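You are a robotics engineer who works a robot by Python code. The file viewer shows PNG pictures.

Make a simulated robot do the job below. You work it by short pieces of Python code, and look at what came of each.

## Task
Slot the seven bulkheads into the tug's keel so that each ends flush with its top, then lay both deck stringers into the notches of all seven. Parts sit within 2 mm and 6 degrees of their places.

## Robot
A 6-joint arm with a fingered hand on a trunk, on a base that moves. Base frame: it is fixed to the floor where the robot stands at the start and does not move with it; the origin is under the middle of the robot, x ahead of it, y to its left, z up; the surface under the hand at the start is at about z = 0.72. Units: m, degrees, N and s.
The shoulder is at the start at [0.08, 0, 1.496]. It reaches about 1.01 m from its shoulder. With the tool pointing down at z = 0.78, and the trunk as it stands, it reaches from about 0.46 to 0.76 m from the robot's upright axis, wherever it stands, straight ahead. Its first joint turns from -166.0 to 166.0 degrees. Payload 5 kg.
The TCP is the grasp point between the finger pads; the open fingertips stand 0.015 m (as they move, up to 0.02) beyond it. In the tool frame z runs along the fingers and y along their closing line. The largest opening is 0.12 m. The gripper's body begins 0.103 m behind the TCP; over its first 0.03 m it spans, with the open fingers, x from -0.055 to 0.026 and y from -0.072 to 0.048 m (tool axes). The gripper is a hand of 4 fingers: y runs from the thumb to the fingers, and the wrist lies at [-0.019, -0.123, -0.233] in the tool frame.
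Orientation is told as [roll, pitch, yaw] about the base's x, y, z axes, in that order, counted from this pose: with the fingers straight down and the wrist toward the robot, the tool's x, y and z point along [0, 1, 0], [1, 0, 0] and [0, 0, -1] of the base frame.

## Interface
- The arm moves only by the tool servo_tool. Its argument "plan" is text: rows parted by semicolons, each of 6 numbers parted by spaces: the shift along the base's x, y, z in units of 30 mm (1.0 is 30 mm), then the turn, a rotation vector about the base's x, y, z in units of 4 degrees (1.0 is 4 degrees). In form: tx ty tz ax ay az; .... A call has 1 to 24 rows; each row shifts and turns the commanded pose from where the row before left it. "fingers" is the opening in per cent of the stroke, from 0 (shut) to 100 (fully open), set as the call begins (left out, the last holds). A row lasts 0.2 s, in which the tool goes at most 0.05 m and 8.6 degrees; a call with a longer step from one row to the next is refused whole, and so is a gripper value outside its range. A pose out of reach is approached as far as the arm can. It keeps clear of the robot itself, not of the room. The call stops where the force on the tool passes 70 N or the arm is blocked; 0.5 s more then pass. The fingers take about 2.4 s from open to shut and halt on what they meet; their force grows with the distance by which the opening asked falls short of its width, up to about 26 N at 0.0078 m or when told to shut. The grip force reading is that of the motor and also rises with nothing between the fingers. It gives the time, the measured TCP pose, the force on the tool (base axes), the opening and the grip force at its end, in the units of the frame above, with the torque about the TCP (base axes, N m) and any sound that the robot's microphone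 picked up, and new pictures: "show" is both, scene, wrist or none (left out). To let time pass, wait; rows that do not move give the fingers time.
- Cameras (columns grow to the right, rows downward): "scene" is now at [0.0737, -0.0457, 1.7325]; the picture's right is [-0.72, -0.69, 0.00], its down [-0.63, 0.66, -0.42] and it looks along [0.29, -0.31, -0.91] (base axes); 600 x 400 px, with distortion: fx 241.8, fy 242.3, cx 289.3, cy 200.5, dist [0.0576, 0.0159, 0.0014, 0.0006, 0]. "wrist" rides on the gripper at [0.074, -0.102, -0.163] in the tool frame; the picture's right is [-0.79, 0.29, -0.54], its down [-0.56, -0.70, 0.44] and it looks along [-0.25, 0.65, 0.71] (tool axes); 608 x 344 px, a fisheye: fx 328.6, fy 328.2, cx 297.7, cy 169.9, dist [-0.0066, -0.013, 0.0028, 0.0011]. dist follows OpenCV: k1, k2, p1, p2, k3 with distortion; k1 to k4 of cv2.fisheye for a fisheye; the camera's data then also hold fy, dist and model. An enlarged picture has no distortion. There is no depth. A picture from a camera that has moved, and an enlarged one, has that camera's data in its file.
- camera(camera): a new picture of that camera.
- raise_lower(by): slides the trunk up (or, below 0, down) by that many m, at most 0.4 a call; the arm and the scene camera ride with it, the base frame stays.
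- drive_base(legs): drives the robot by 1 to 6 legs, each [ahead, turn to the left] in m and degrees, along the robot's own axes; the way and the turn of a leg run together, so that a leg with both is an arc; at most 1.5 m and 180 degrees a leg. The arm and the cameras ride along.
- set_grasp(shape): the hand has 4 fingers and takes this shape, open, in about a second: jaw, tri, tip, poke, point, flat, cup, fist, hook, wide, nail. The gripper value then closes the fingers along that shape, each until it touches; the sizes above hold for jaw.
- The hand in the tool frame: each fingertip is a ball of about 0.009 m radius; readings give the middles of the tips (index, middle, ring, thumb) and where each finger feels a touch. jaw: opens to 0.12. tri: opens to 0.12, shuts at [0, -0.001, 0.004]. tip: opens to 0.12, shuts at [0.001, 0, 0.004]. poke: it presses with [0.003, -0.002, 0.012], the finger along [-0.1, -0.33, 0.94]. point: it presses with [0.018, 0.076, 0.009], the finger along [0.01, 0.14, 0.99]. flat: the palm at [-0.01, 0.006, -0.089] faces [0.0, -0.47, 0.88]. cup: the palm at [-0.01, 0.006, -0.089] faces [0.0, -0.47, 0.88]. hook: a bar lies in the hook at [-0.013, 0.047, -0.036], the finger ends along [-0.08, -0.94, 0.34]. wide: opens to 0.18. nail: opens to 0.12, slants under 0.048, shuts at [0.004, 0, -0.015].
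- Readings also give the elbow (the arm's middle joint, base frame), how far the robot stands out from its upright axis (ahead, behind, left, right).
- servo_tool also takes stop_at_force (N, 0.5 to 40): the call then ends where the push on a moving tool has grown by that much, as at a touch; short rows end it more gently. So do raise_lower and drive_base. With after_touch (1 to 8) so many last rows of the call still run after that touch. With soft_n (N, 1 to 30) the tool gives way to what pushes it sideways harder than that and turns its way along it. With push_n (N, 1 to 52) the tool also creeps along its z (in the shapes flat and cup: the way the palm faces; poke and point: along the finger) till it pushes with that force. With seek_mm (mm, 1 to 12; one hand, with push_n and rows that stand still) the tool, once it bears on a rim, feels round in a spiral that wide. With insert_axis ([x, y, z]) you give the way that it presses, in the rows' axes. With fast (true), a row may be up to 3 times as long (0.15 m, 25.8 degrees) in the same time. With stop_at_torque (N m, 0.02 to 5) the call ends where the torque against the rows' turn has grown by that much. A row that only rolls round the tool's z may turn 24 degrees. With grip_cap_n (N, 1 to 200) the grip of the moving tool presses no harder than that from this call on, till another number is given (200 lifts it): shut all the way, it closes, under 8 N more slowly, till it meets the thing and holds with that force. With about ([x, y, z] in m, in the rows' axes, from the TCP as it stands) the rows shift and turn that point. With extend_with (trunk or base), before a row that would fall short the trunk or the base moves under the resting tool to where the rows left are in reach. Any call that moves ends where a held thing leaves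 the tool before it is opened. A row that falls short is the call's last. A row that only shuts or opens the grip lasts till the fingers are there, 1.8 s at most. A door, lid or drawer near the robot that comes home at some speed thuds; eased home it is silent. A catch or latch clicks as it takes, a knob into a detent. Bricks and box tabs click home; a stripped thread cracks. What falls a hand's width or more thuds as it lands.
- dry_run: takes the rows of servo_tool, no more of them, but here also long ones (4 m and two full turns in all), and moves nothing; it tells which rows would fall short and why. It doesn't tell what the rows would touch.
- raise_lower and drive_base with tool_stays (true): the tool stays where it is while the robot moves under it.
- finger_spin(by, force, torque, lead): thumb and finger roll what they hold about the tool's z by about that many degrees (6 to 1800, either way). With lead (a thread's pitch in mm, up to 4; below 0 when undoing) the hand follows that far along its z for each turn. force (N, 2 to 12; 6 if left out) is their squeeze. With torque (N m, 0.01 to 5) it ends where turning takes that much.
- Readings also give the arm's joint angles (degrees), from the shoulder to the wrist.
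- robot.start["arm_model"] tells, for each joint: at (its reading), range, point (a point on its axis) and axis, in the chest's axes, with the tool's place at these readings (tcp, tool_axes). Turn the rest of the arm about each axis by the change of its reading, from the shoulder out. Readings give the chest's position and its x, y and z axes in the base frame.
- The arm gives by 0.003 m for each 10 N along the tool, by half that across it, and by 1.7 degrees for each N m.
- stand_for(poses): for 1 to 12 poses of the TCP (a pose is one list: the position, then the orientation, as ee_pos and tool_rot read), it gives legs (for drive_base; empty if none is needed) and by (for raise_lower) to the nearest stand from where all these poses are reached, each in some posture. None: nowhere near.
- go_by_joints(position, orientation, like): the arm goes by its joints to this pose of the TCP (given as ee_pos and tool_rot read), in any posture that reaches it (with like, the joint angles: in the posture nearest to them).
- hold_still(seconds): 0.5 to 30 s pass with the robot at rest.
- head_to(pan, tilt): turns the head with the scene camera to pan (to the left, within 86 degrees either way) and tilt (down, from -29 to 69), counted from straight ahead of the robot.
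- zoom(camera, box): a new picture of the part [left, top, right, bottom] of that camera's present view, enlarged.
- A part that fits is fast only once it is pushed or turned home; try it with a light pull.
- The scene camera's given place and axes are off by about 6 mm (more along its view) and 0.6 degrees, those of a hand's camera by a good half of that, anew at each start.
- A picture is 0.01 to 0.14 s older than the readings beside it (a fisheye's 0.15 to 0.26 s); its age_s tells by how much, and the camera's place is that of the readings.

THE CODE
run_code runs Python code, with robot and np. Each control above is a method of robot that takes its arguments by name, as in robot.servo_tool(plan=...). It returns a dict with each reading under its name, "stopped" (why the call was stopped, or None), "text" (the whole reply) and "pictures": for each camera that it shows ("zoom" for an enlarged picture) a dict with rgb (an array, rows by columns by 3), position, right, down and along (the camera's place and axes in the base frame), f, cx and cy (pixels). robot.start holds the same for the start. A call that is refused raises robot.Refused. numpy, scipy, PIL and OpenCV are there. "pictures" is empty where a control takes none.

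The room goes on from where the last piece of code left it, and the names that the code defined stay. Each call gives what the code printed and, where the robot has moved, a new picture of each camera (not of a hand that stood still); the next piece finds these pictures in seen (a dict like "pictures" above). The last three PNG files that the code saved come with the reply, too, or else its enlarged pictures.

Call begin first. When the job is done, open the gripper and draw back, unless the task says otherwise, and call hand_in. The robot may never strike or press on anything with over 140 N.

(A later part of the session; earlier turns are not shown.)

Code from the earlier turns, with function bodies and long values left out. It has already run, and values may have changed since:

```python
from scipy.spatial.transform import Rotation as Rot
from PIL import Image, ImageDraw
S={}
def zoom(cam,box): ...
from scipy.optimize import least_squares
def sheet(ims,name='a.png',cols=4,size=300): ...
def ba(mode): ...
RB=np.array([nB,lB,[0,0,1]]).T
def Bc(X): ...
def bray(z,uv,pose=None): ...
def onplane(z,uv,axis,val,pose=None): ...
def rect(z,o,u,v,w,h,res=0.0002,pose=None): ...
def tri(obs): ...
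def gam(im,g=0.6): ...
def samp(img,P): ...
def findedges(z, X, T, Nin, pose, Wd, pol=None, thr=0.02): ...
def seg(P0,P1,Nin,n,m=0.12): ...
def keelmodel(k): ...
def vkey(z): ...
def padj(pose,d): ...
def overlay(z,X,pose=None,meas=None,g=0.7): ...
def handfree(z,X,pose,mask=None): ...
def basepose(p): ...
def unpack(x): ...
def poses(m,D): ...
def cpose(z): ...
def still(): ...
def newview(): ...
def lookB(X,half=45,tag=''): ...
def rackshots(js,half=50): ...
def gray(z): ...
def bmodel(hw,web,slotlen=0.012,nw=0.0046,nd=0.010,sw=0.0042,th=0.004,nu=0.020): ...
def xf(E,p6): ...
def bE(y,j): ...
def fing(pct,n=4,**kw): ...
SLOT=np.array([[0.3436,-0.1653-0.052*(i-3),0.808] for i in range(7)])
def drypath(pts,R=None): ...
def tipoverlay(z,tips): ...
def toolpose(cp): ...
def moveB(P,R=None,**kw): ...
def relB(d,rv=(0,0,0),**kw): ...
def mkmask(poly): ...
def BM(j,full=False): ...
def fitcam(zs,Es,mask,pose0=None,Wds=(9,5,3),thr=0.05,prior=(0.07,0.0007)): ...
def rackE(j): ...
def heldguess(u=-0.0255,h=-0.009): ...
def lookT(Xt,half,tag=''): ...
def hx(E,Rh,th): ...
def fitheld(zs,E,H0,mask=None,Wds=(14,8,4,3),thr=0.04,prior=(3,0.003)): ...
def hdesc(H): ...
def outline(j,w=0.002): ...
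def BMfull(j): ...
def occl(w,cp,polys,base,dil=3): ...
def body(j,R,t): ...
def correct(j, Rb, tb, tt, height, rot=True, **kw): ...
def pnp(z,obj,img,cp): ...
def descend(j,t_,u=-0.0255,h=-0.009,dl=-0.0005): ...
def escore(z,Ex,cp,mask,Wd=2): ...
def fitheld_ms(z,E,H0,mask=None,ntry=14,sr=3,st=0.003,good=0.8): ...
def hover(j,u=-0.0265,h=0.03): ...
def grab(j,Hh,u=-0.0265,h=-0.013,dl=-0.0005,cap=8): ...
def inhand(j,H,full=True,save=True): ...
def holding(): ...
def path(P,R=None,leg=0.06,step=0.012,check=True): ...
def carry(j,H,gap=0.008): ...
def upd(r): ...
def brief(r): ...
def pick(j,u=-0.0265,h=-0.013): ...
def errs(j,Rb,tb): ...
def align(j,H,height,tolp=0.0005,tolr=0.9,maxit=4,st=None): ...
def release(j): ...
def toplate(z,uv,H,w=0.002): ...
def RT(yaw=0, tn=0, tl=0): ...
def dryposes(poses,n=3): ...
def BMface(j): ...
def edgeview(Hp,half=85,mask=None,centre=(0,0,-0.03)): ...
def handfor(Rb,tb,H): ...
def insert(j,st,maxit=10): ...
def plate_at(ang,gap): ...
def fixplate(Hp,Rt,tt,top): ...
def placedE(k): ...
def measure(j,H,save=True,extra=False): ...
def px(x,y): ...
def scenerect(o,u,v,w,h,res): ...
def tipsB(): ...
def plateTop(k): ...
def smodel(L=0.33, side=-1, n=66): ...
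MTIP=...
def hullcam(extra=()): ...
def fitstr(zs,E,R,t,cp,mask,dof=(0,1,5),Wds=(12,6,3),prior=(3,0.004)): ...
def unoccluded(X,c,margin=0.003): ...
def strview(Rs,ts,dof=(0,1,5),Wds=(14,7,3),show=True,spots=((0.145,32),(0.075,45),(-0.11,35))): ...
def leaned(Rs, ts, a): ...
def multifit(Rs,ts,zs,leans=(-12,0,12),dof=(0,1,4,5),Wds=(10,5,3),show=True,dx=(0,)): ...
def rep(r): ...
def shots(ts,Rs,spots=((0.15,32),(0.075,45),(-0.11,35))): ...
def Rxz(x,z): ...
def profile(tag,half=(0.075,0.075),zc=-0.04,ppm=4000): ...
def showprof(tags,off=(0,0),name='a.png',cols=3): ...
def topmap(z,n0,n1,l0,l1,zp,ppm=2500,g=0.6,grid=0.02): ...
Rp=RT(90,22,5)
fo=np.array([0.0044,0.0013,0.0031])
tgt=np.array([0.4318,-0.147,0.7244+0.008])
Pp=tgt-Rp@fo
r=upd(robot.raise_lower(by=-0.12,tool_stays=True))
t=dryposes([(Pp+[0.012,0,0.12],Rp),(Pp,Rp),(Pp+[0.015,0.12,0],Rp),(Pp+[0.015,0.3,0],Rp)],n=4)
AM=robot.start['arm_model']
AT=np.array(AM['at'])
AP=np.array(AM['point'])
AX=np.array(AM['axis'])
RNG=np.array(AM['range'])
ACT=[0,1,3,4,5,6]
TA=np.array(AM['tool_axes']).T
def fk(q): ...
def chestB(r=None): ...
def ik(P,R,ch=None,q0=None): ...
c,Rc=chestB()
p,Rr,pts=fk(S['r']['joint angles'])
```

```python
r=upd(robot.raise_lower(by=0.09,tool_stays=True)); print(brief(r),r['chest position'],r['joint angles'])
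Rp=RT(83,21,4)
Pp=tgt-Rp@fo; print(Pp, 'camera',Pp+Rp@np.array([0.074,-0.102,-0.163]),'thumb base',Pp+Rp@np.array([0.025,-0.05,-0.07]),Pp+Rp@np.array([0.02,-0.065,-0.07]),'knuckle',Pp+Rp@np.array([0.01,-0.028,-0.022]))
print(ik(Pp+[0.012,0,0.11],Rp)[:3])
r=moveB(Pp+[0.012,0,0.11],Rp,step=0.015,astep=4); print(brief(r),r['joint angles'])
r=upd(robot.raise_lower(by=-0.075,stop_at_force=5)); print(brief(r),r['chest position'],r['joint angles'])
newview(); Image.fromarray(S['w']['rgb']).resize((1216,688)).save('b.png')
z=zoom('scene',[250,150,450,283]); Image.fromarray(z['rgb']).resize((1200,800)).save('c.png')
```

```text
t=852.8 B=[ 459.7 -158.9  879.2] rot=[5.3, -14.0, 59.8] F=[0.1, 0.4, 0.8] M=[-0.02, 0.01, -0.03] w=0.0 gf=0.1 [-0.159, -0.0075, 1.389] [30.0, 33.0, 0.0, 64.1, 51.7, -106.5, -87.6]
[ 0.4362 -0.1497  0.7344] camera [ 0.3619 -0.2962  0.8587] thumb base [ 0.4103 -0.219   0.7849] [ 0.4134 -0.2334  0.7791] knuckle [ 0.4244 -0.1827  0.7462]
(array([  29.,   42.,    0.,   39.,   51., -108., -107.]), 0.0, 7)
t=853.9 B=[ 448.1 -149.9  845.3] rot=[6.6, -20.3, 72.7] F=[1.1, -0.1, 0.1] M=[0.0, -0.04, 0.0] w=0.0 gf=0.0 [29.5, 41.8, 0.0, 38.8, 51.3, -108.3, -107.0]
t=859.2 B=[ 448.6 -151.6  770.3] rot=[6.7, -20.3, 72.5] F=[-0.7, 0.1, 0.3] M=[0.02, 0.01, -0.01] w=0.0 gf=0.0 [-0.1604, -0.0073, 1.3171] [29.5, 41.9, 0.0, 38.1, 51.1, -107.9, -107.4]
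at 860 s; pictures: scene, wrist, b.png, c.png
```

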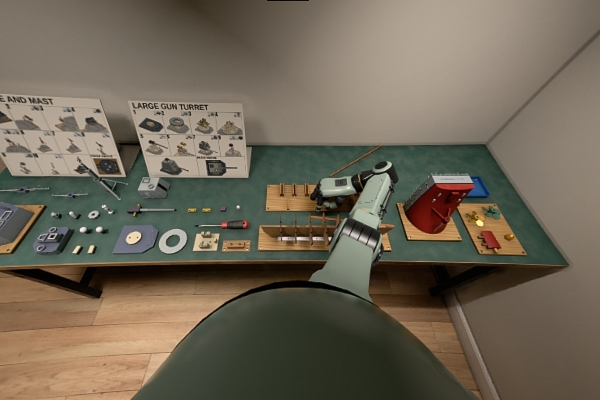

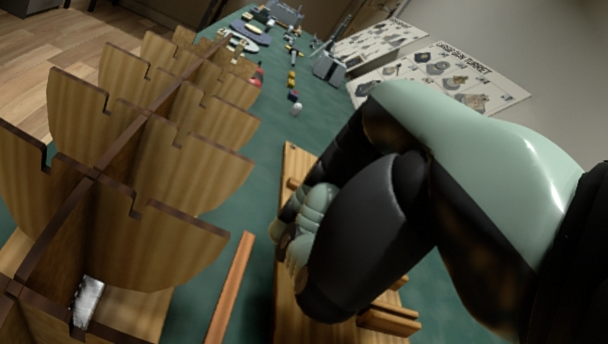

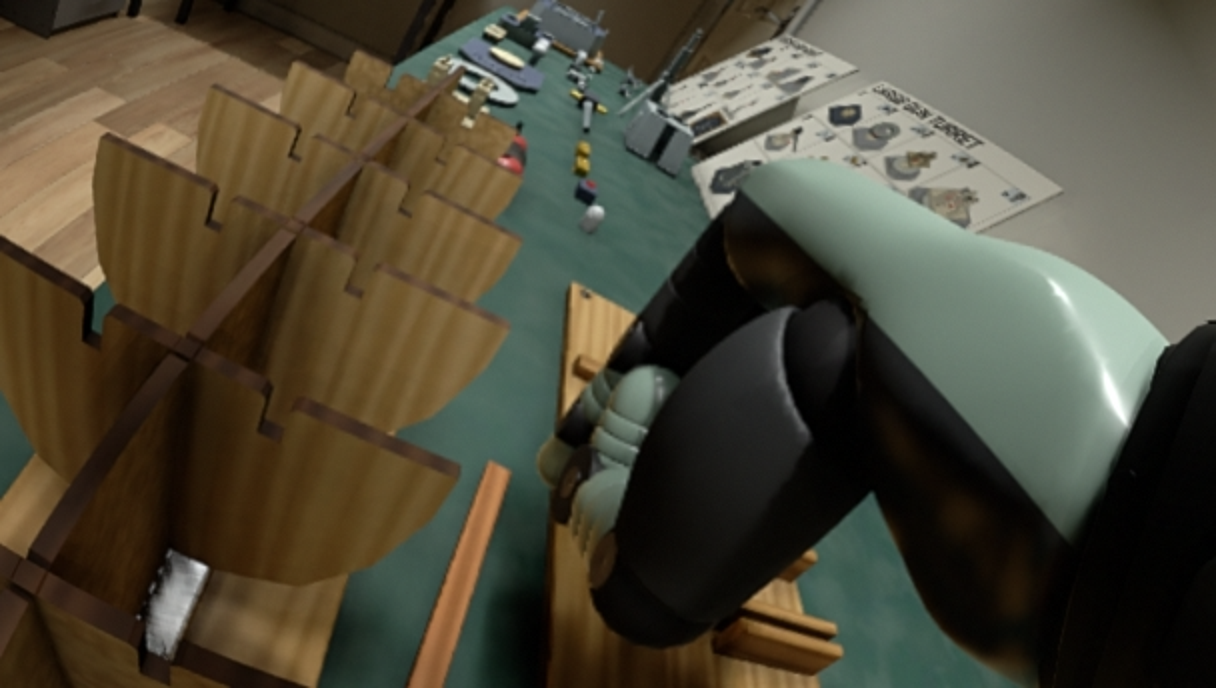

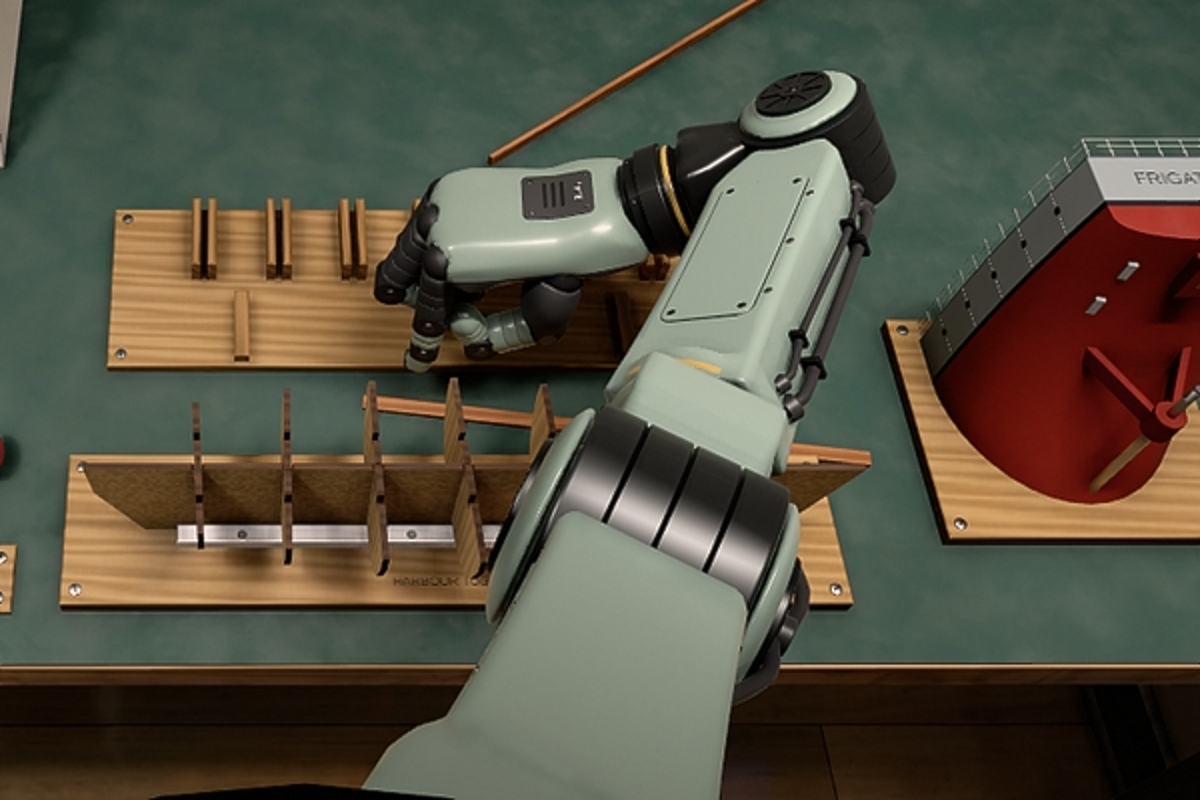

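```python
def fmodel(L=0.330,side=-1,n=66):
    w=0.0045
    return np.vstack([seg([-w,-L/2,0],[-w,L/2,0],[1,0,0],n,0.01),seg([w,-L/2,0],[w,L/2,0],[-1,0,0],n,0.01),
       seg([side*w,-L/2,-0.004],[side*w,L/2,-0.004],[0,0,1],n,0.01),
       seg([-w,L/2,0],[w,L/2,0],[0,-1,0],4,0.2),seg([-w,-L/2,0],[w,-L/2,0],[0,1,0],4,0.2)])
def Rz(a): return Rot.from_euler('z',a,degrees=True).as_matrix()
def flatview(Rf,tf,spots=((0.145,32),(0.09,45),(0.03,45)),dof=(0,1,5),Wds=(14,7,3),show=True,fresh=True):
    if fresh: newview()
    zs=[lookB(tf+Rf[:,1]*a,h) for a,h in spots]
    cp=cpose(S['w']); E=fmodel(side=-1 if (cp[1]-tf)@Rf[:,0]<0 else 1); E=E[unoccluded(hx(E,Rf,tf)[:,:3],cp[1])]
    (Rf,tf),q=fitstr(zs,E,Rf,tf,cp,MTIP,dof=dof,Wds=Wds,prior=(5,0.004))
    tp=(tipsB()[[0,3]]-tf)@Rf
    print(S['r']['clock'],q,'tf',(tf*1000).round(1),'roll,pitch,yaw',Rot.from_matrix(Rf).as_euler('yxz',degrees=True).round(1),'tips',(tp*1000).round(1).tolist(),'F',S['r']['mean force'],'touch',S['r'].get('touch'))
    if show: sheet([overlay(z,hx(E,Rf,tf)[:,:3],cp,g=0.6) for z in zs],cols=3,size=500)
    return Rf,tf,tp
r=upd(robot.raise_lower(by=-0.022,stop_at_force=5))
r=moveB(Pp+[0.001,0,0.012],Rp,step=0.006,stop_at_force=5); print(brief(r))
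Rf=Rz(-7.2); tf=np.array([0.4355,-0.117,0.7244])-Rf[:,1]*0.165
Rf,tf,tp=flatview(Rf,tf,spots=((0.15,32),(0.11,40),(0.07,45)))
```

```text
t=862.5 B=[ 436.9 -149.7  745.6] rot=[6.6, -20.2, 72.6] F=[0.4, 0.3, -0.2] M=[0.0, 0.02, -0.01] w=0.0 gf=0.0
863.0 (26, 0.12) tf [ 414.7 -280.7  724.4] roll,pitch,yaw [ 0.   0.  -7.3] tips [[0.6, 133.0, 18.9], [1.5, 112.3, 66.4]] F [-0.39, -0.03, 0.0] touch None
at 863 s; pictures: scene, wrist, a.png
```

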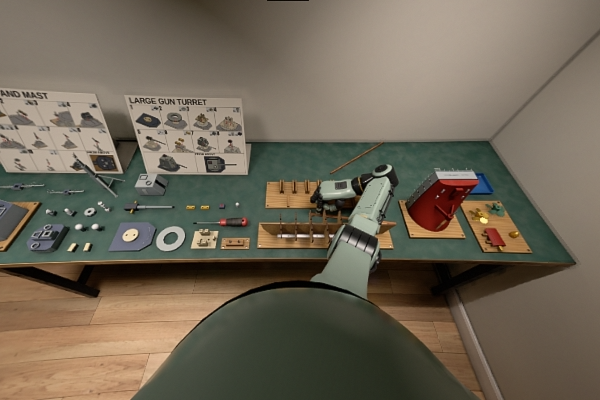

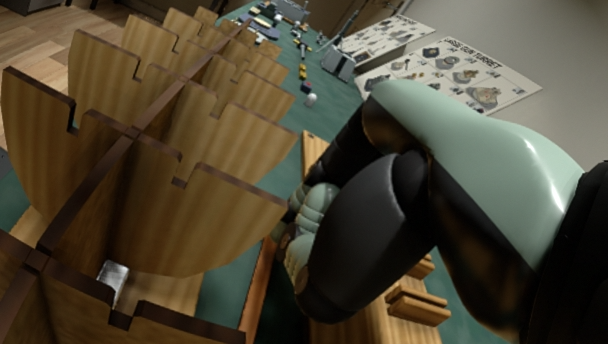

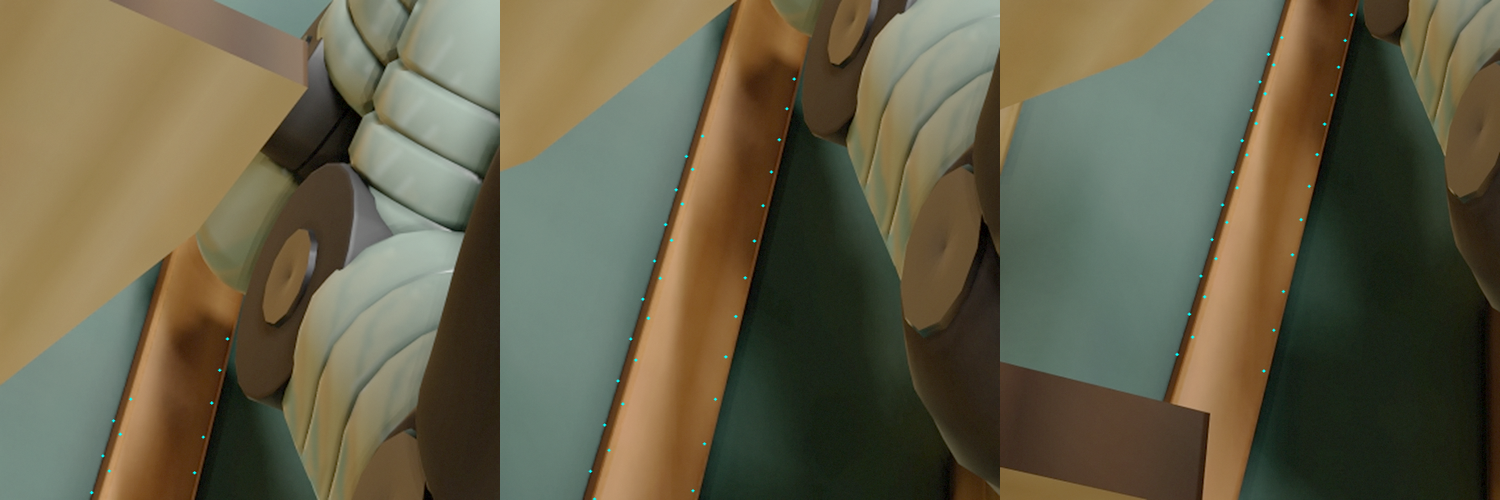

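```python
r=relB([0,0,-0.007],step=0.004,stop_at_force=3); rep(r)
r=relB([0,0,-0.007],step=0.001,stop_at_force=2); rep(r)
r=still(); rep(r)
```

```text
863.8 [ 437.7 -149.8  739.2] F [1.0, -0.4, 0.5] gf 0.0 None [[0.0032, -0.0005, 0.0027], [0.0083, -0.0035, -0.0488]]
  !! 865.6 stopped in row 7: the force on the tool changed by as much as was asked; the commanded pos {}
865.6 [ 437.9 -148.5  736. ] F [0.0, -0.1, 1.3] gf 0.1 [[0.001, -0.0002, 0.0115], None, None, None] [[0.004, 0.0012, 0.0037], [0.0083, -0.0035, -0.0488]]
866.1 [ 438.  -148.6  735.9] F [-0.12, 0.01, 0.97] gf 0.1 [[0.0023, 0.0015, 0.0124], None, None, None] [[0.0028, 0.0028, 0.0047], [0.0083, -0.0035, -0.0488]]
at 866 s; pictures: scene, wrist
```

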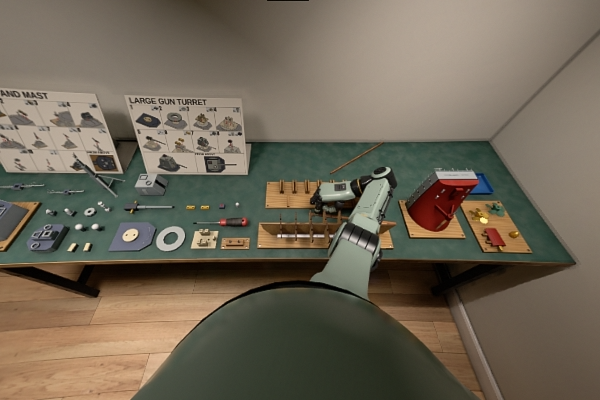

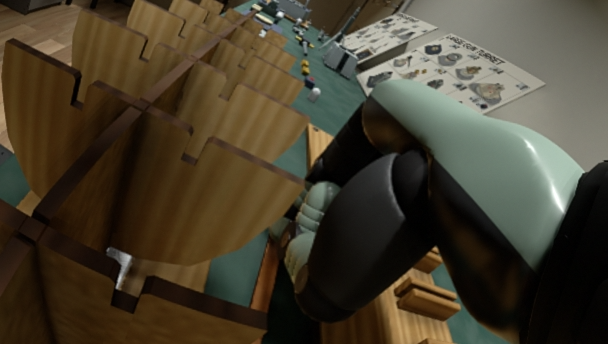

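```python
r=relB([0,0,-0.0015],step=0.002); rep(r)
r=relB([0.005,0.03,0],step=0.005,stop_at_force=8); rep(r)
newview(); rep(S['r'])
Image.fromarray(S['w']['rgb']).resize((1216,688)).save('b.png')
z=zoom('scene',[270,180,410,260]); Image.fromarray(z['rgb']).resize((1200,int(1200*z['rgb'].shape[0]/z['rgb'].shape[1]))).save('c.png')
```

```text
866.8 [ 437.6 -148.3  735.8] F [1.5, -0.4, 4.7] gf 0.1 [[-0.0009, 0.0042, 0.0126], None, None, None] [[0.004, 0.0021, 0.0038], [0.0083, -0.0035, -0.0488]]
868.7 [ 443.5 -119.9  733.3] F [0.5, -0.3, 1.9] gf 0.1 [[0.0033, -0.0023, 0.0098], None, None, None] [[0.0039, 0.0012, 0.0027], [0.0083, -0.0035, -0.0488]]
869.2 [ 443.6 -119.6  733.6] F [0.07, 0.52, 1.86] gf 0.1 [[0.0023, -0.0034, 0.0101], None, None, None] [[0.0042, -0.0007, 0.0033], [0.0083, -0.0035, -0.0488]]
at 869 s; pictures: scene, wrist, b.png, c.png
```

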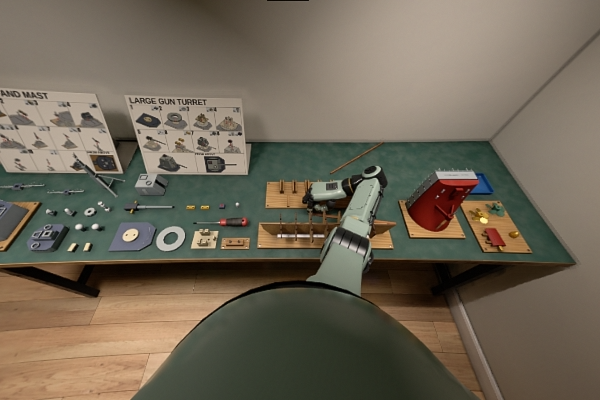

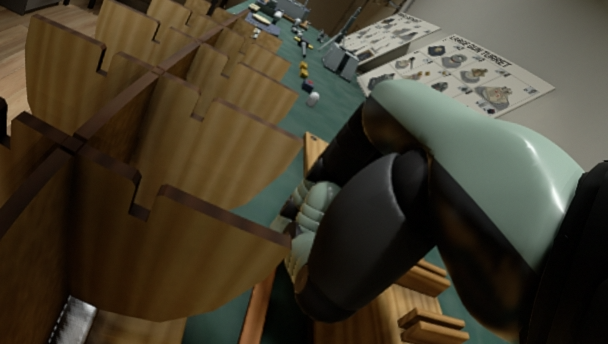

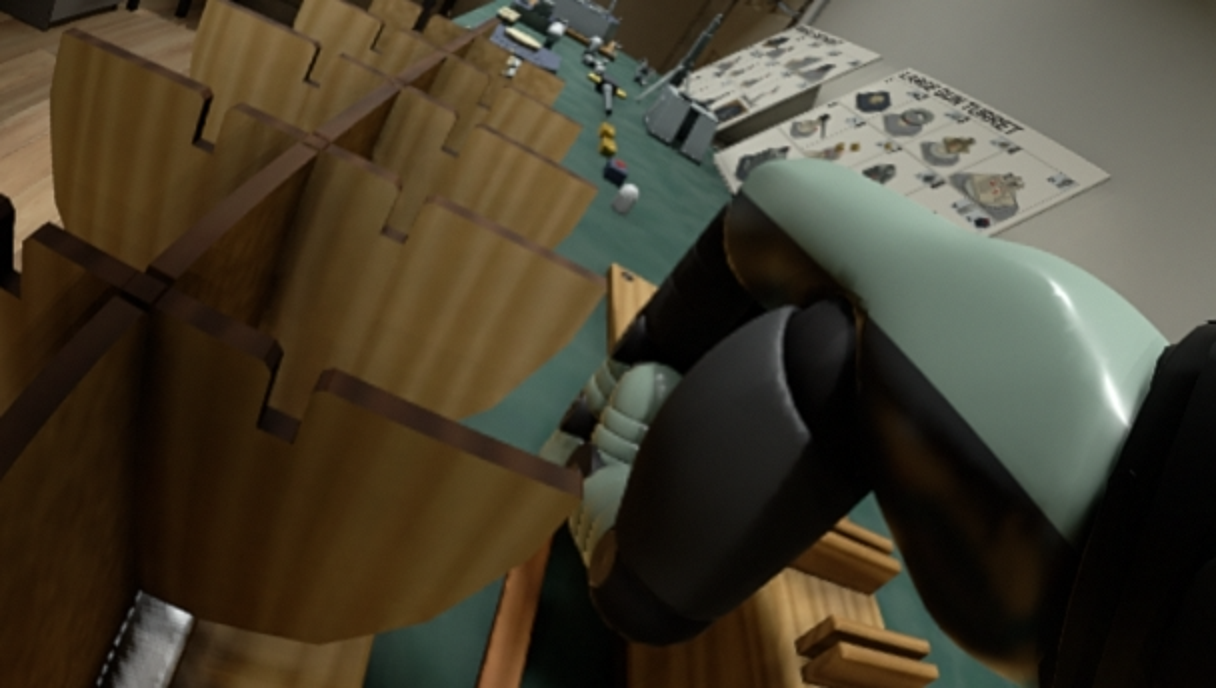

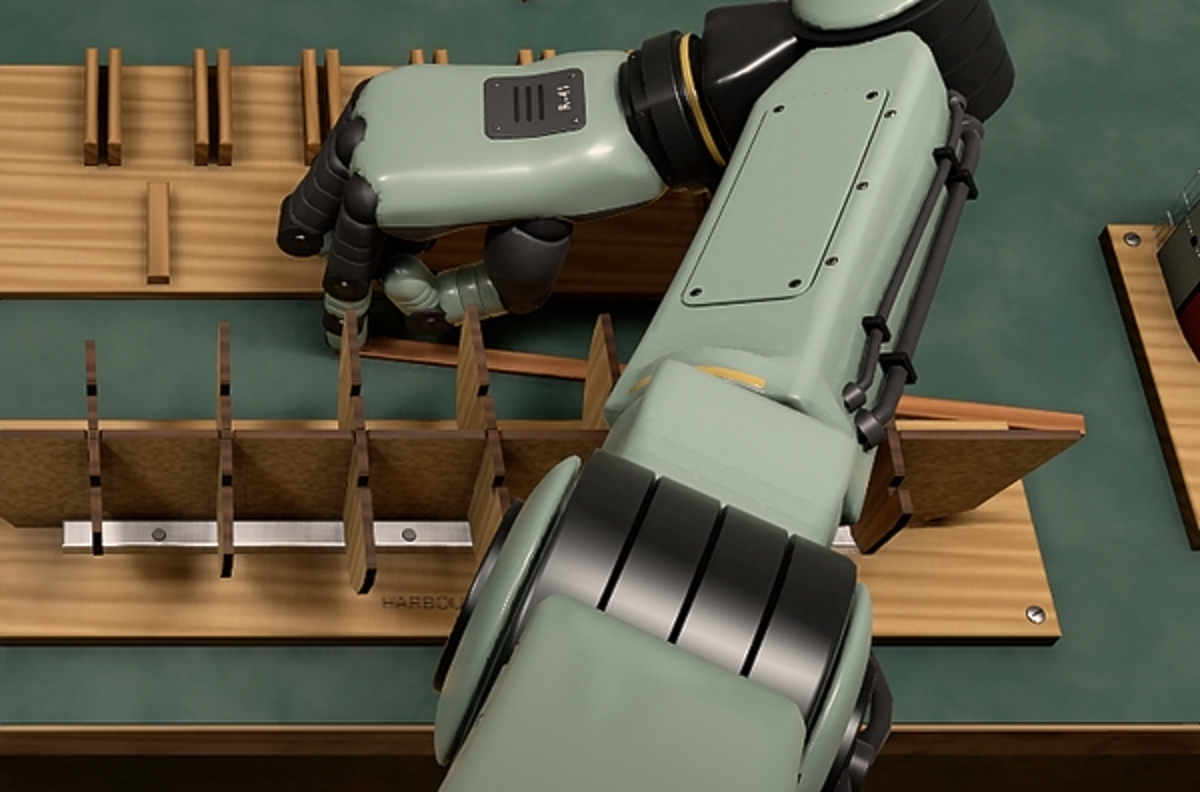

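```python
r=relB([0.004,0,0.02],step=0.008); 
r=upd(robot.raise_lower(by=0.12)); print(brief(r),r['chest position'])
def chain(pts,n=4):
    o=[]
    for a,b in zip(pts[:-1],pts[1:]):
        for s in np.linspace(0,1,n): o.append(np.array(a)*(1-s)+np.array(b)*s)
    return o
BODY=chain([(12,34,-103,15),(8,-30,-135,20)])+chain([(-14,34,-103,15),(-16,-30,-135,20)])+chain([(-44,32,-103,15),(-40,-30,-135,20)])+chain([(-17,-50,-145,34),(-19,-90,-195,34),(-19,-123,-233,48)])+chain([(20,-85,-180,8),(74,-102,-163,20)])
MID=chain([(-10,-5,-55,9),(-11,5,-38,10),(-12,39,-37,11),(-12,38,-99,13)]); RING=chain([(-32,-8,-65,9),(-34,0,-42,10),(-35,36,-40,11),(-40,36,-99,13)])
HPOKE=np.array(chain([(4,1,3,9),(6,8,-14,10),(9,19,-45,11.5),(12,38,-99,13)])+MID+RING+chain([(7,-4,-49,10),(6,-27,-33,11.5),(4,-55,-65,14),(2,-42,-105,19)])+BODY)/1000
HW=np.array([42,51,57,59,55,46,34])/1000
BOX={'keel':(0.3416,0.3456,-0.395,0.065,0.73,0.811),'kboard':(0.293,0.3945,-0.405,0.079,0.7,0.732),'rboard':(0.461,0.592,-0.385,0.056,0.7,0.7275),'rails':(0.531,0.587,-0.33,0.0,0.7,0.747),
     'frig':(0.33,0.52,-0.7,-0.492,0.7,0.93),'fboard':(0.32,0.50,-0.7,-0.476,0.7,0.735),'rest0':(0.466,0.516,-0.04,-0.024,0.7,0.734),'rest1':(0.466,0.516,-0.302,-0.286,0.7,0.734),'mat':(0.24,0.9,-1,1,0.6,0.7204)}
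for i in range(7):
    BOX['b%d'%i]=(0.3436-HW[i],0.3436+HW[i],SLOT[i]-0.003,SLOT[i]+0.003,0.775,0.811); BOX['bl%d'%i]=(0.3436-HW[i]*0.85,0.3436+HW[i]*0.85,SLOT[i]-0.003,SLOT[i]+0.003,0.745,0.811)
def clear(H,P,R,skip=0,ign=()):
    X=H[skip:,:3]@R.T+P; best=(9,None)
    for k,b in BOX.items():
        if k in ign: continue
        lo=np.array(b[0::2]); hi=np.array(b[1::2]); d=np.linalg.norm(np.maximum(0,np.maximum(lo-X,X-hi)),axis=1)-H[skip:,3]
        j=d.argmin()
        if d[j]<best[0]: best=(d[j],k,j+skip)
    return best
WP=[(0.42,-0.458),(0.425,-0.41),(0.43,-0.37),(0.435,-0.32),(0.44,-0.27),(0.445,-0.22),(0.445,-0.19),(0.445,-0.165),(0.445,-0.14),(0.445,-0.11)]
res=[]
for yaw in range(-120,121,10):
  for tn in range(-40,41,5):
    for tl in range(-20,36,5):
        R=RT(yaw,tn,tl); m=min((clear(HPOKE,np.array([a,b,0.7315])-R@fo,R,skip=3,ign=('mat',)) for a,b in WP),key=lambda x:x[0])
        low=((HPOKE[3:,:3]-fo)@R[2]-HPOKE[3:,3]).min()+0.009
        if low>0.005: res.append((round(m[0]*1000,1),yaw,tn,tl,m[1],int(m[2])))
res.sort(reverse=True)
for tlm in (0,5,10,15,20,30): print(tlm,[x for x in res if x[3]<=tlm][:4])
```

```text
t=872.3 B=[ 446.2 -118.7  872.4] rot=[6.7, -20.3, 72.7] F=[-0.4, 0.9, 0.8] M=[-0.02, 0.01, -0.03] w=0.0 gf=0.0 [-0.1602, -0.0077, 1.4162]
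Traceback (most recent call last):
  File "code142", line 29, in <module>
    R=RT(yaw,tn,tl); m=min((clear(HPOKE,np.array([a,b,0.7315])-R@fo,R,skip=3,ign=('mat',)) for a,b in WP),key=lambda x:x[0])
                       ~~~^^^^^^^^^^^^^^^^^^^^^^^^^^^^^^^^^^^^^^^^^^^^^^^^^^^^^^^^^^^^^^^^^^^^^^^^^^^^^^^^^^^^^^^^^^^^^^^^^^
  File "code142", line 29, in <genexpr>
    R=RT(yaw,tn,tl); m=min((clear(HPOKE,np.array([a,b,0.7315])-R@fo,R,skip=3,ign=('mat',)) for a,b in WP),key=lambda x:x[0])
                            ~~~~~^^^^^^^^^^^^^^^^^^^^^^^^^^^^^^^^^^^^^^^^^^^^^^^^^^^^^^^^^
  File "code142", line 20, in clear
    lo=np.array(b[0::2]); hi=np.array(b[1::2]); d=np.linalg.norm(np.maximum(0,np.maximum(lo-X,X-hi)),axis=1)-H[skip:,3]
ValueError: setting an array element with a sequence. The requested array has an inhomogeneous shape after 1 dimensions. The detected shape was (3,) + inhomogeneous part.
at 872 s; pictures: scene, wrist
```

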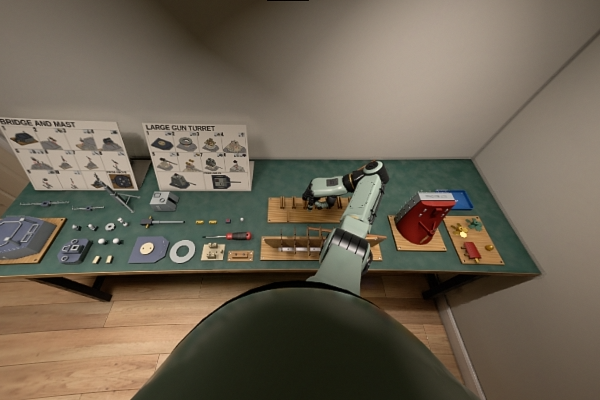

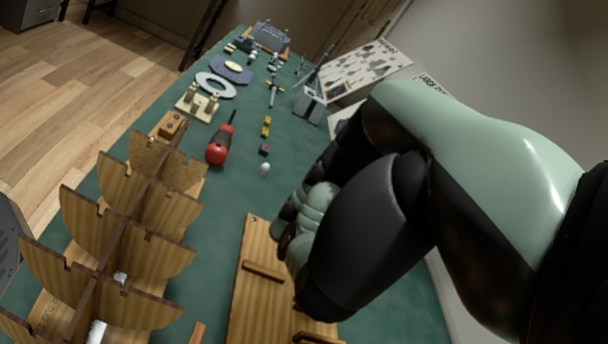

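```python
print(SLOT[0])
SL=[-0.0093-0.052*i for i in range(7)]
for i in range(7):
    BOX['b%d'%i]=(0.3436-HW[i],0.3436+HW[i],SL[i]-0.003,SL[i]+0.003,0.775,0.811); BOX['bl%d'%i]=(0.3436-HW[i]*0.85,0.3436+HW[i]*0.85,SL[i]-0.003,SL[i]+0.003,0.745,0.811)
def clear(H,P,R,skip=0,ign=()):
    X=H[skip:,:3]@R.T+P; ks=[k for k in BOX if k not in ign]; B=np.array([BOX[k] for k in ks]); lo=B[:,None,0::2]; hi=B[:,None,1::2]
    d=np.linalg.norm(np.maximum(0,np.maximum(lo-X,X-hi)),axis=2)-H[skip:,3]
    i,j=np.unravel_index(d.argmin(),d.shape); return d[i,j],ks[i],int(j+skip)
res=[]
for yaw in range(-120,121,15):
  for tn in range(-40,41,5):
    for tl in range(-15,31,5):
        R=RT(yaw,tn,tl)
        low=((HPOKE[3:,:3]-fo)@R[2]-HPOKE[3:,3]).min()+0.009
        if low<0.005: continue
        m=min((clear(HPOKE,np.array([a,b,0.7315])-R@fo,R,skip=3,ign=('mat',)) for a,b in WP),key=lambda x:x[0])
        res.append((round(float(m[0])*1000,1),yaw,tn,tl,m[1],int(m[2])))
res.sort(reverse=True)
for tlm in (0,5,10,15,20,30): print(tlm,[x for x in res if x[3]<=tlm][:5])
```

```text
[ 0.3436 -0.0093  0.811 ]
0 [(9.1, 75, -35, -5, 'rboard', 19), (7.4, 75, -35, 0, 'rboard', 19), (6.9, 75, -30, 0, 'frig', 43), (6.1, 75, -30, -5, 'frig', 43), (5.6, 90, -35, -5, 'rboard', 19)]
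5 [(9.1, 75, -35, -5, 'rboard', 19), (7.4, 75, -30, 5, 'frig', 43), (7.4, 75, -35, 0, 'rboard', 19), (7.3, 60, -30, 5, 'rest1', 19), (6.9, 75, -30, 0, 'frig', 43)]
10 [(9.1, 75, -35, -5, 'rboard', 19), (7.4, 75, -30, 5, 'frig', 43), (7.4, 75, -35, 0, 'rboard', 19), (7.3, 60, -30, 5, 'rest1', 19), (6.9, 75, -30, 0, 'frig', 43)]
15 [(9.1, 75, -35, -5, 'rboard', 19), (8.6, -60, -35, 15, 'frig', 31), (7.9, -75, -30, 15, 'frig', 19), (7.9, -75, -35, 15, 'b3', 27), (7.4, 75, -30, 5, 'frig', 43)]
20 [(9.1, 75, -35, -5, 'rboard', 19), (8.8, -60, -35, 20, 'frig', 31), (8.6, -60, -35, 15, 'frig', 31), (8.2, -60, -40, 20, 'b4', 67), (8.2, -75, -35, 20, 'rboard', 39)]
30 [(9.1, 75, -35, -5, 'rboard', 19), (8.8, -60, -35, 20, 'frig', 31), (8.6, -60, -35, 15, 'frig', 31), (8.5, -60, -35, 25, 'rboard', 3), (8.2, -60, -40, 20, 'b4', 67)]
at 872 s; pictures: none, as the robot has not moved
```

```python
def ch_at(n,l,z,hd=0): return np.array([n,l,z]),Rz(hd)
def evalposes(poses,n,l,hd=0,zs=np.arange(1.2,1.56,0.03)):
    out=[]
    for z in zs:
        o=[ik(P,R,ch_at(n,l,z,hd),q0=[20,15,0,70,20,-70,-40]) for P,R in poses]
        mg=min((min(x[2],x[0][3]-25) if x[1]<0.005 else -99) for x in o); out.append((mg,round(z,2),[x[0].astype(int).tolist() for x in o]))
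    return max(out,key=lambda x:x[0])
Rq=RT(75,-32,0)
push=[((0.40,-0.458,0.733),Rq),((0.40,-0.44,0.86),Rq),((0.44,-0.11,0.733),RT(85,-10,3))]
s2=[((0.735,-0.355,0.715),RT(35)),((0.735,-0.355,0.78),RT(35)),((0.56,-0.14,0.75),RT(0))]
for n,l,hd in ((-0.155,-0.035,0),(-0.03,-0.035,0),(0.03,-0.035,0),(-0.02,-0.15,-20),(0.03,-0.2,-20),(0.03,-0.25,0)):
    print((n,l,hd),'push',evalposes(push,n,l,hd)); print('        s2',evalposes(s2,n,l,hd))
sc=seen['scene']; print(Bc(sc['position']))
```

```text
(-0.155, -0.035, 0) push (14, np.float64(1.38), [[41, 39, 0, 43, 9, -77, -120], [40, 35, 0, 71, 9, -101, -115], [16, 27, 0, 61, 26, -95, -100]])
        s2 (-99, np.float64(1.2), [[28, 65, 0, 12, 37, -49, -78], [28, 70, 0, 12, 36, -55, -75], [14, 26, 0, 94, 8, -83, -12]])
(-0.03, -0.035, 0) push (17, np.float64(1.47), [[50, 25, 0, 51, 10, -73, -130], [49, 19, 0, 81, 9, -98, -125], [21, 10, 0, 70, 25, -90, -107]])
        s2 (-99, np.float64(1.2), [[34, 65, 0, 12, 38, -65, -81], [34, 63, 0, 27, 35, -78, -73], [18, 11, 0, 117, 11, -92, -14]])
(0.03, -0.035, 0) push (19, np.float64(1.5), [[56, 20, 0, 53, 10, -72, -136], [54, 14, 0, 84, 10, -96, -131], [24, 3, 0, 74, 25, -89, -111]])
        s2 (np.float64(21.0), np.float64(1.2), [[37, 48, 0, 46, 35, -83, -73], [37, 49, 0, 55, 35, -91, -67], [21, 4, 0, 126, 12, -94, -16]])
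(-0.02, -0.15, -20) push (np.float64(27.0), np.float64(1.56), [[18, 13, 0, 52, 10, -61, -120], [16, 5, 0, 86, 9, -86, -114], [-18, 11, 0, 52, 29, -67, -99]])
        s2 (np.float64(27.0), np.float64(1.23), [[4, 43, 0, 52, 32, -76, -62], [4, 44, 0, 62, 31, -85, -56], [-23, 5, 0, 118, -2, -86, 2]])
(0.03, -0.2, -20) push (28, np.float64(1.56), [[17, 1, 0, 68, 10, -65, -118], [15, -5, 0, 97, 8, -87, -112], [-26, 3, 0, 63, 29, -66, -91]])
        s2 (np.float64(34.0), np.float64(1.32), [[2, 31, 0, 59, 32, -70, -63], [2, 30, 0, 70, 31, -80, -57], [-32, -5, 0, 113, -7, -72, 11]])
(0.03, -0.25, 0) push (29, np.float64(1.56), [[34, -1, 0, 70, 9, -64, -116], [32, -8, 0, 99, 8, -86, -109], [-9, 3, 0, 63, 30, -64, -87]])
        s2 (34, np.float64(1.32), [[20, 28, 0, 63, 31, -70, -60], [20, 28, 0, 73, 30, -80, -54], [-15, -5, 0, 113, -10, -73, 15]])
[-0.0503 -0.0355  1.6639]
at 872 s; pictures: none, as the robot has not moved
```

```python
for P in [(0.376,-0.435,0.7320),(0.40,-0.435,0.7320),(0.43,-0.435,0.7320),(0.435,-0.462,0.7320),(0.435,-0.462,0.76),(0.39,-0.42,0.86)]:
    for R in (RT(75,-32,0),RT(75,-35,5),RT(80,-35,0)):
        c=clear(HPOKE,np.array(P)-R@fo,R,skip=1,ign=('mat',)); print((round(c[0]*1000,1),c[1],c[2]),end=' ')
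    print()
r=moveB((0.46,-0.2,0.90),RT(75,-10,0),step=0.02,astep=4); print(brief(r),r['joint angles'])
Rq=RT(75,-33,0)
r=moveB((0.44,-0.36,0.88),Rq,step=0.02,astep=4); print(brief(r),r['joint angles'])
newview(); Image.fromarray(S['w']['rgb']).resize((1216,688)).save('b.png')
z=zoom('scene',[300,160,480,280]); Image.fromarray(z['rgb']).resize((1200,int(1200*z['rgb'].shape[0]/z['rgb'].shape[1]))).save('c.png')
```

```text
(np.float64(7.4), 'kboard', 19) (np.float64(5.3), 'kboard', 19) (np.float64(2.8), 'kboard', 19) 
(np.float64(9.1), 'kboard', 5) (np.float64(8.5), 'kboard', 5) (np.float64(7.4), 'kboard', 5) 
(np.float64(11.2), 'rboard', 19) (np.float64(6.2), 'rboard', 19) (np.float64(8.5), 'rboard', 19) 
(np.float64(5.9), 'frig', 43) (np.float64(9.6), 'fboard', 1) (np.float64(9.6), 'frig', 43) 
(np.float64(5.9), 'frig', 43) (np.float64(11.0), 'frig', 43) (np.float64(9.6), 'frig', 43) 
(np.float64(50.1), 'frig', 43) (np.float64(55.3), 'frig', 42) (np.float64(53.9), 'frig', 43) 
t=874.4 B=[ 461.5 -200.2  902.7] rot=[-2.8, 9.6, 65.3] F=[-0.2, 0.0, 0.5] M=[-0.01, -0.01, 0.02] w=0.0 gf=0.0 [24.8, 31.0, 0.0, 76.6, 29.1, -108.1, -92.4]
t=876.7 B=[ 437.7 -361.5  878.6] rot=[-9.3, 31.8, 62.3] F=[-0.4, 0.1, 0.4] M=[0.03, 0.0, 0.02] w=0.0 gf=0.2 [30.6, 31.9, 0.0, 73.1, 7.2, -99.0, -107.0]
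at 877 s; pictures: scene, wrist, b.png, c.png
```

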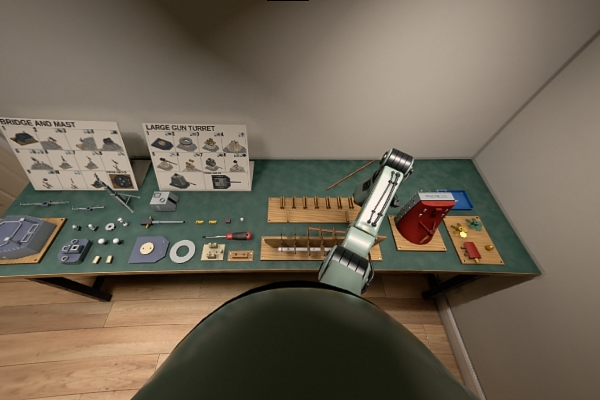

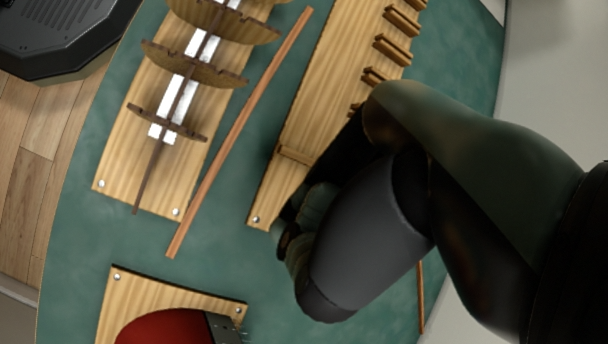

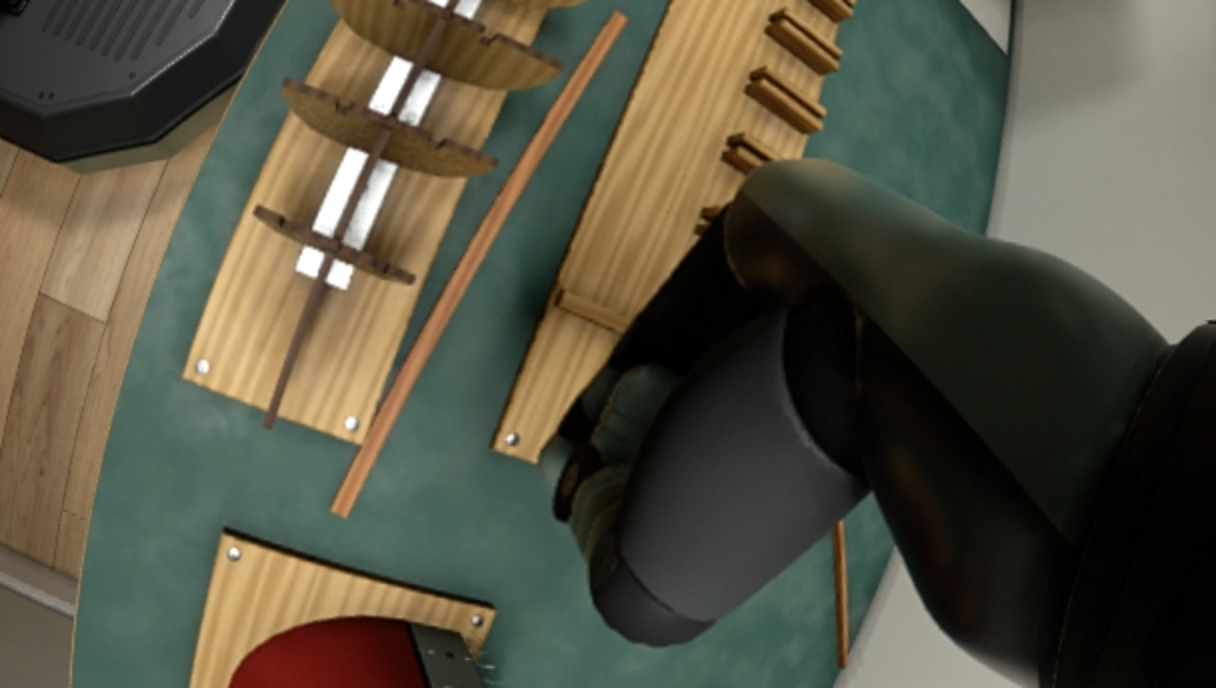

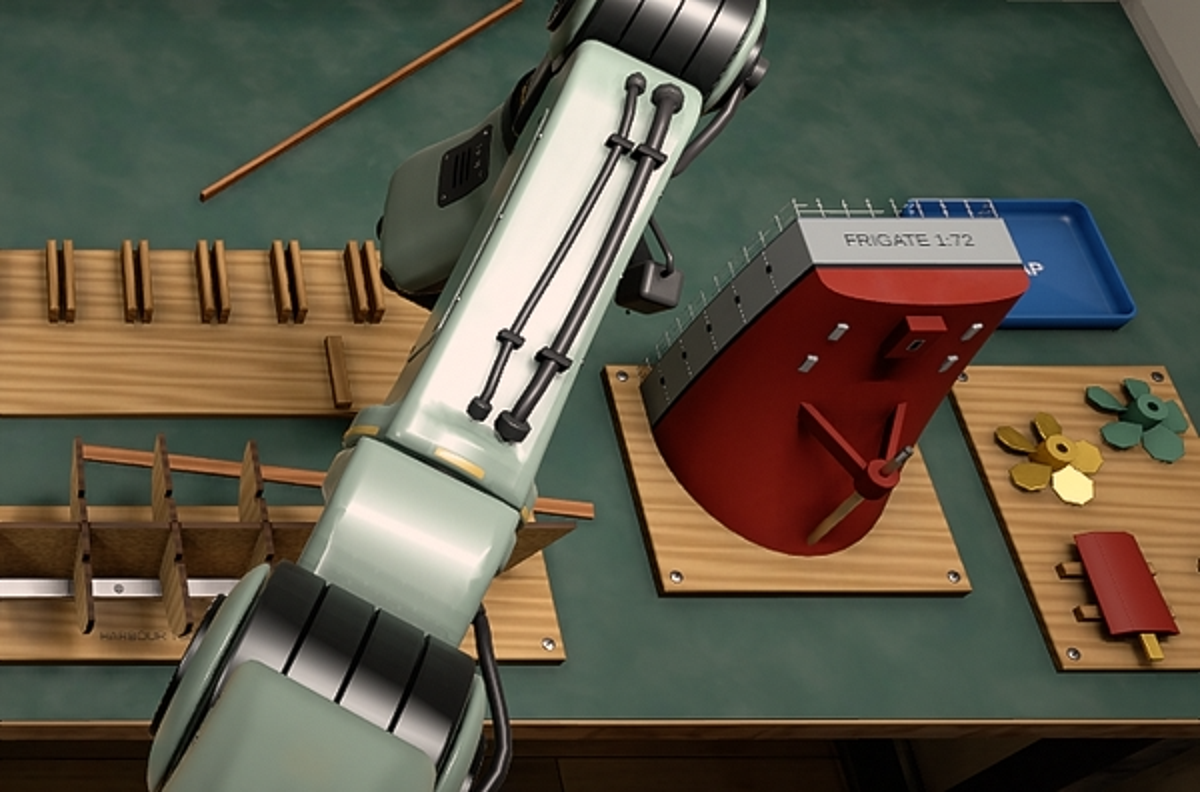

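```python
Rf,tf,tp=flatview(Rf,tf,spots=((0.14,35),(-0.03,45),(-0.15,35)))
print('ends',(tf+Rf[:,1]*0.165).round(4),(tf-Rf[:,1]*0.165).round(4))
def ballto(P,R,**kw): return moveB(np.array(P)-R@fo,R,**kw)
r=ballto((0.395,-0.425,0.86),Rq,step=0.02)
r=ballto((0.385,-0.432,0.78),Rq,step=0.012,stop_at_force=5); rep(r)
r=ballto((0.377,-0.433,0.745),Rq,step=0.008,stop_at_force=4); rep(r)
Rf,tf,tp=flatview(Rf,tf,spots=((0.0,45),(-0.08,45),(-0.15,35)),dof=(0,1))
print(tipsB()[0])
```

```text
877.7 (81, 0.24) tf [ 415.  -280.7  724.4] roll,pitch,yaw [ 0.   0.  -7.5] tips [[28.3, -77.0, 149.4], [20.0, -51.8, 195.3]] F [-0.27, 0.05, -0.09] touch None
ends [ 0.4365 -0.1171  0.7244] [ 0.3936 -0.4443  0.7244]
882.5 [ 388.1 -428.5  784. ] F [-0.3, -0.3, 0.1] gf 0.0 None [[0.0039, 0.0009, 0.0038], [0.0083, -0.0035, -0.0488]]
884.5 [ 379.8 -434.8  746.8] F [0.8, -0.4, 0.2] gf 0.0 None [[0.0039, 0.0009, 0.0038], [0.0083, -0.0035, -0.0488]]
885.0 (4, 0.96) tf [ 414.8 -280.7  724.4] roll,pitch,yaw [ 0.   0.  -7.5] tips [[-18.5, -158.1, 19.1], [-27.2, -132.8, 64.8]] F [-0.03, 0.33, -0.67] touch None
[ 0.3759 -0.4351  0.7435]
at 885 s; pictures: scene, wrist, a.png
```

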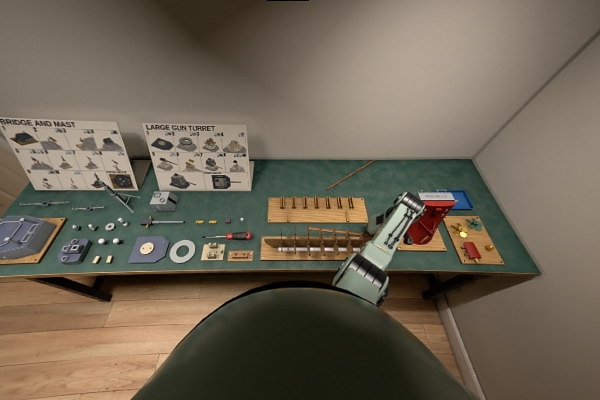

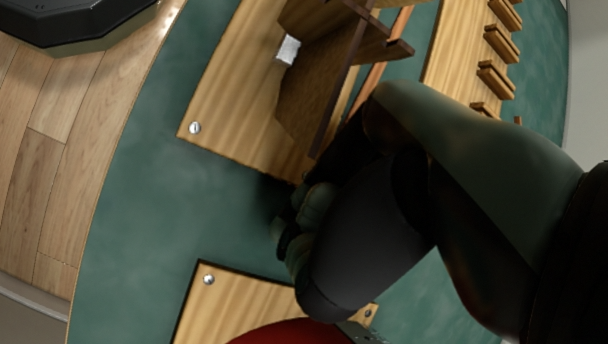

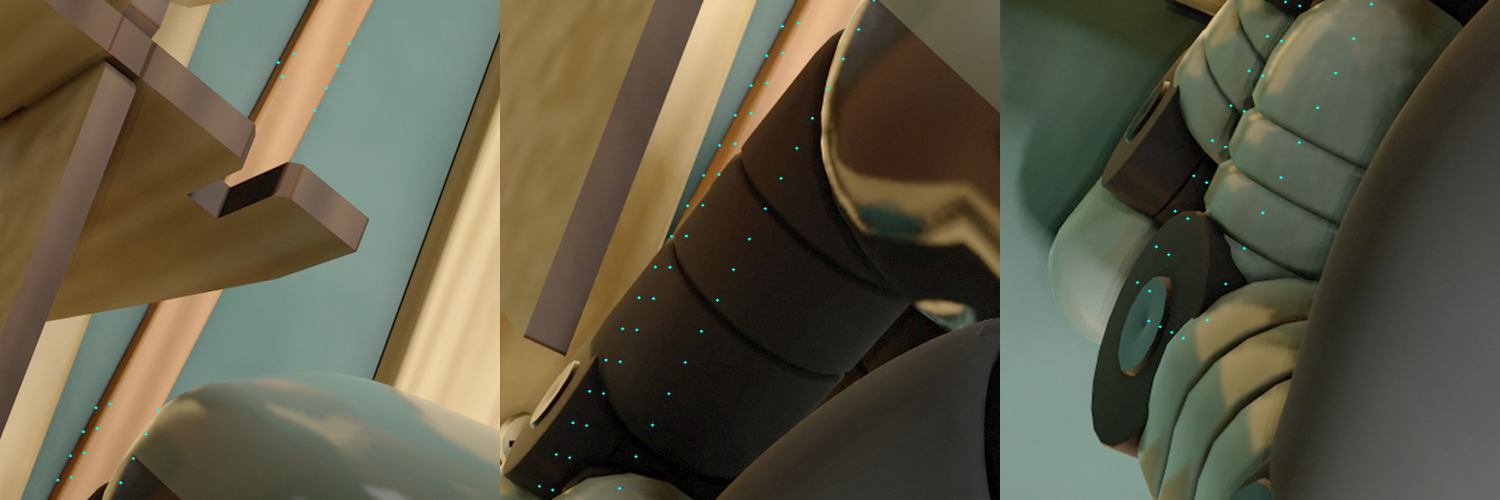

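```python
r=relB([0,0.005,-0.006],step=0.004,stop_at_force=3); rep(r)
r=relB([0,0,-0.009],step=0.001,stop_at_force=2); rep(r)
r=still(); rep(r); zt=Bc(S['p'])[2]
r=relB([0,0,0.001],step=0.002); rep(r)
P=Bc(S['p']); ball=P+(RB.T@S['R'])@fo; print(ball)
r=relB([0.4265-ball[0],0.004,0],step=0.004,stop_at_force=5); rep(r)
r=relB([-0.004,0,0.012],step=0.005); rep(r)
newview(); Image.fromarray(S['w']['rgb']).resize((1216,688)).save('b.png')
```

```text
885.8 [ 381.2 -429.9  742.6] F [-0.4, 0.2, 0.0] gf 0.0 None [[0.0039, 0.0009, 0.0038], [0.0083, -0.0035, -0.0488]]
  !! 888.3 stopped in row 9: the force on the tool changed by as much as was asked; the commanded pos {}
888.3 [ 380.1 -430.1  736. ] F [-0.6, 0.8, 0.3] gf 0.1 [[0.0076, 0.0037, 0.0142], None, None, None] [[0.0039, -0.0003, 0.004], [0.0083, -0.0035, -0.0488]]
888.9 [ 380.2 -430.2  735.7] F [-0.14, 0.02, 1.09] gf 0.1 [[0.0069, 0.0037, 0.0144], None, None, None] [[0.0039, -0.0003, 0.004], [0.0083, -0.0035, -0.0488]]
889.5 [ 380.2 -430.3  736.5] F [0.1, -0.6, 0.2] gf 0.0 None [[0.0039, -0.0003, 0.004], [0.0083, -0.0035, -0.0488]]
[ 0.3762 -0.43    0.7326]
892.6 [ 433.8 -426.5  736.3] F [-1.4, -0.2, 1.8] gf 0.0 [[0.0, 0.0016, 0.0131], None, None, None] [[0.0036, -0.0008, 0.003], [0.0083, -0.0035, -0.0488]]
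893.8 [ 428.2 -427.2  748.9] F [0.0, 0.4, 1.0] gf 0.1 None [[0.0038, 0.0008, 0.0044], [0.0083, -0.0035, -0.0488]]
at 894 s; pictures: scene, wrist, b.png
```

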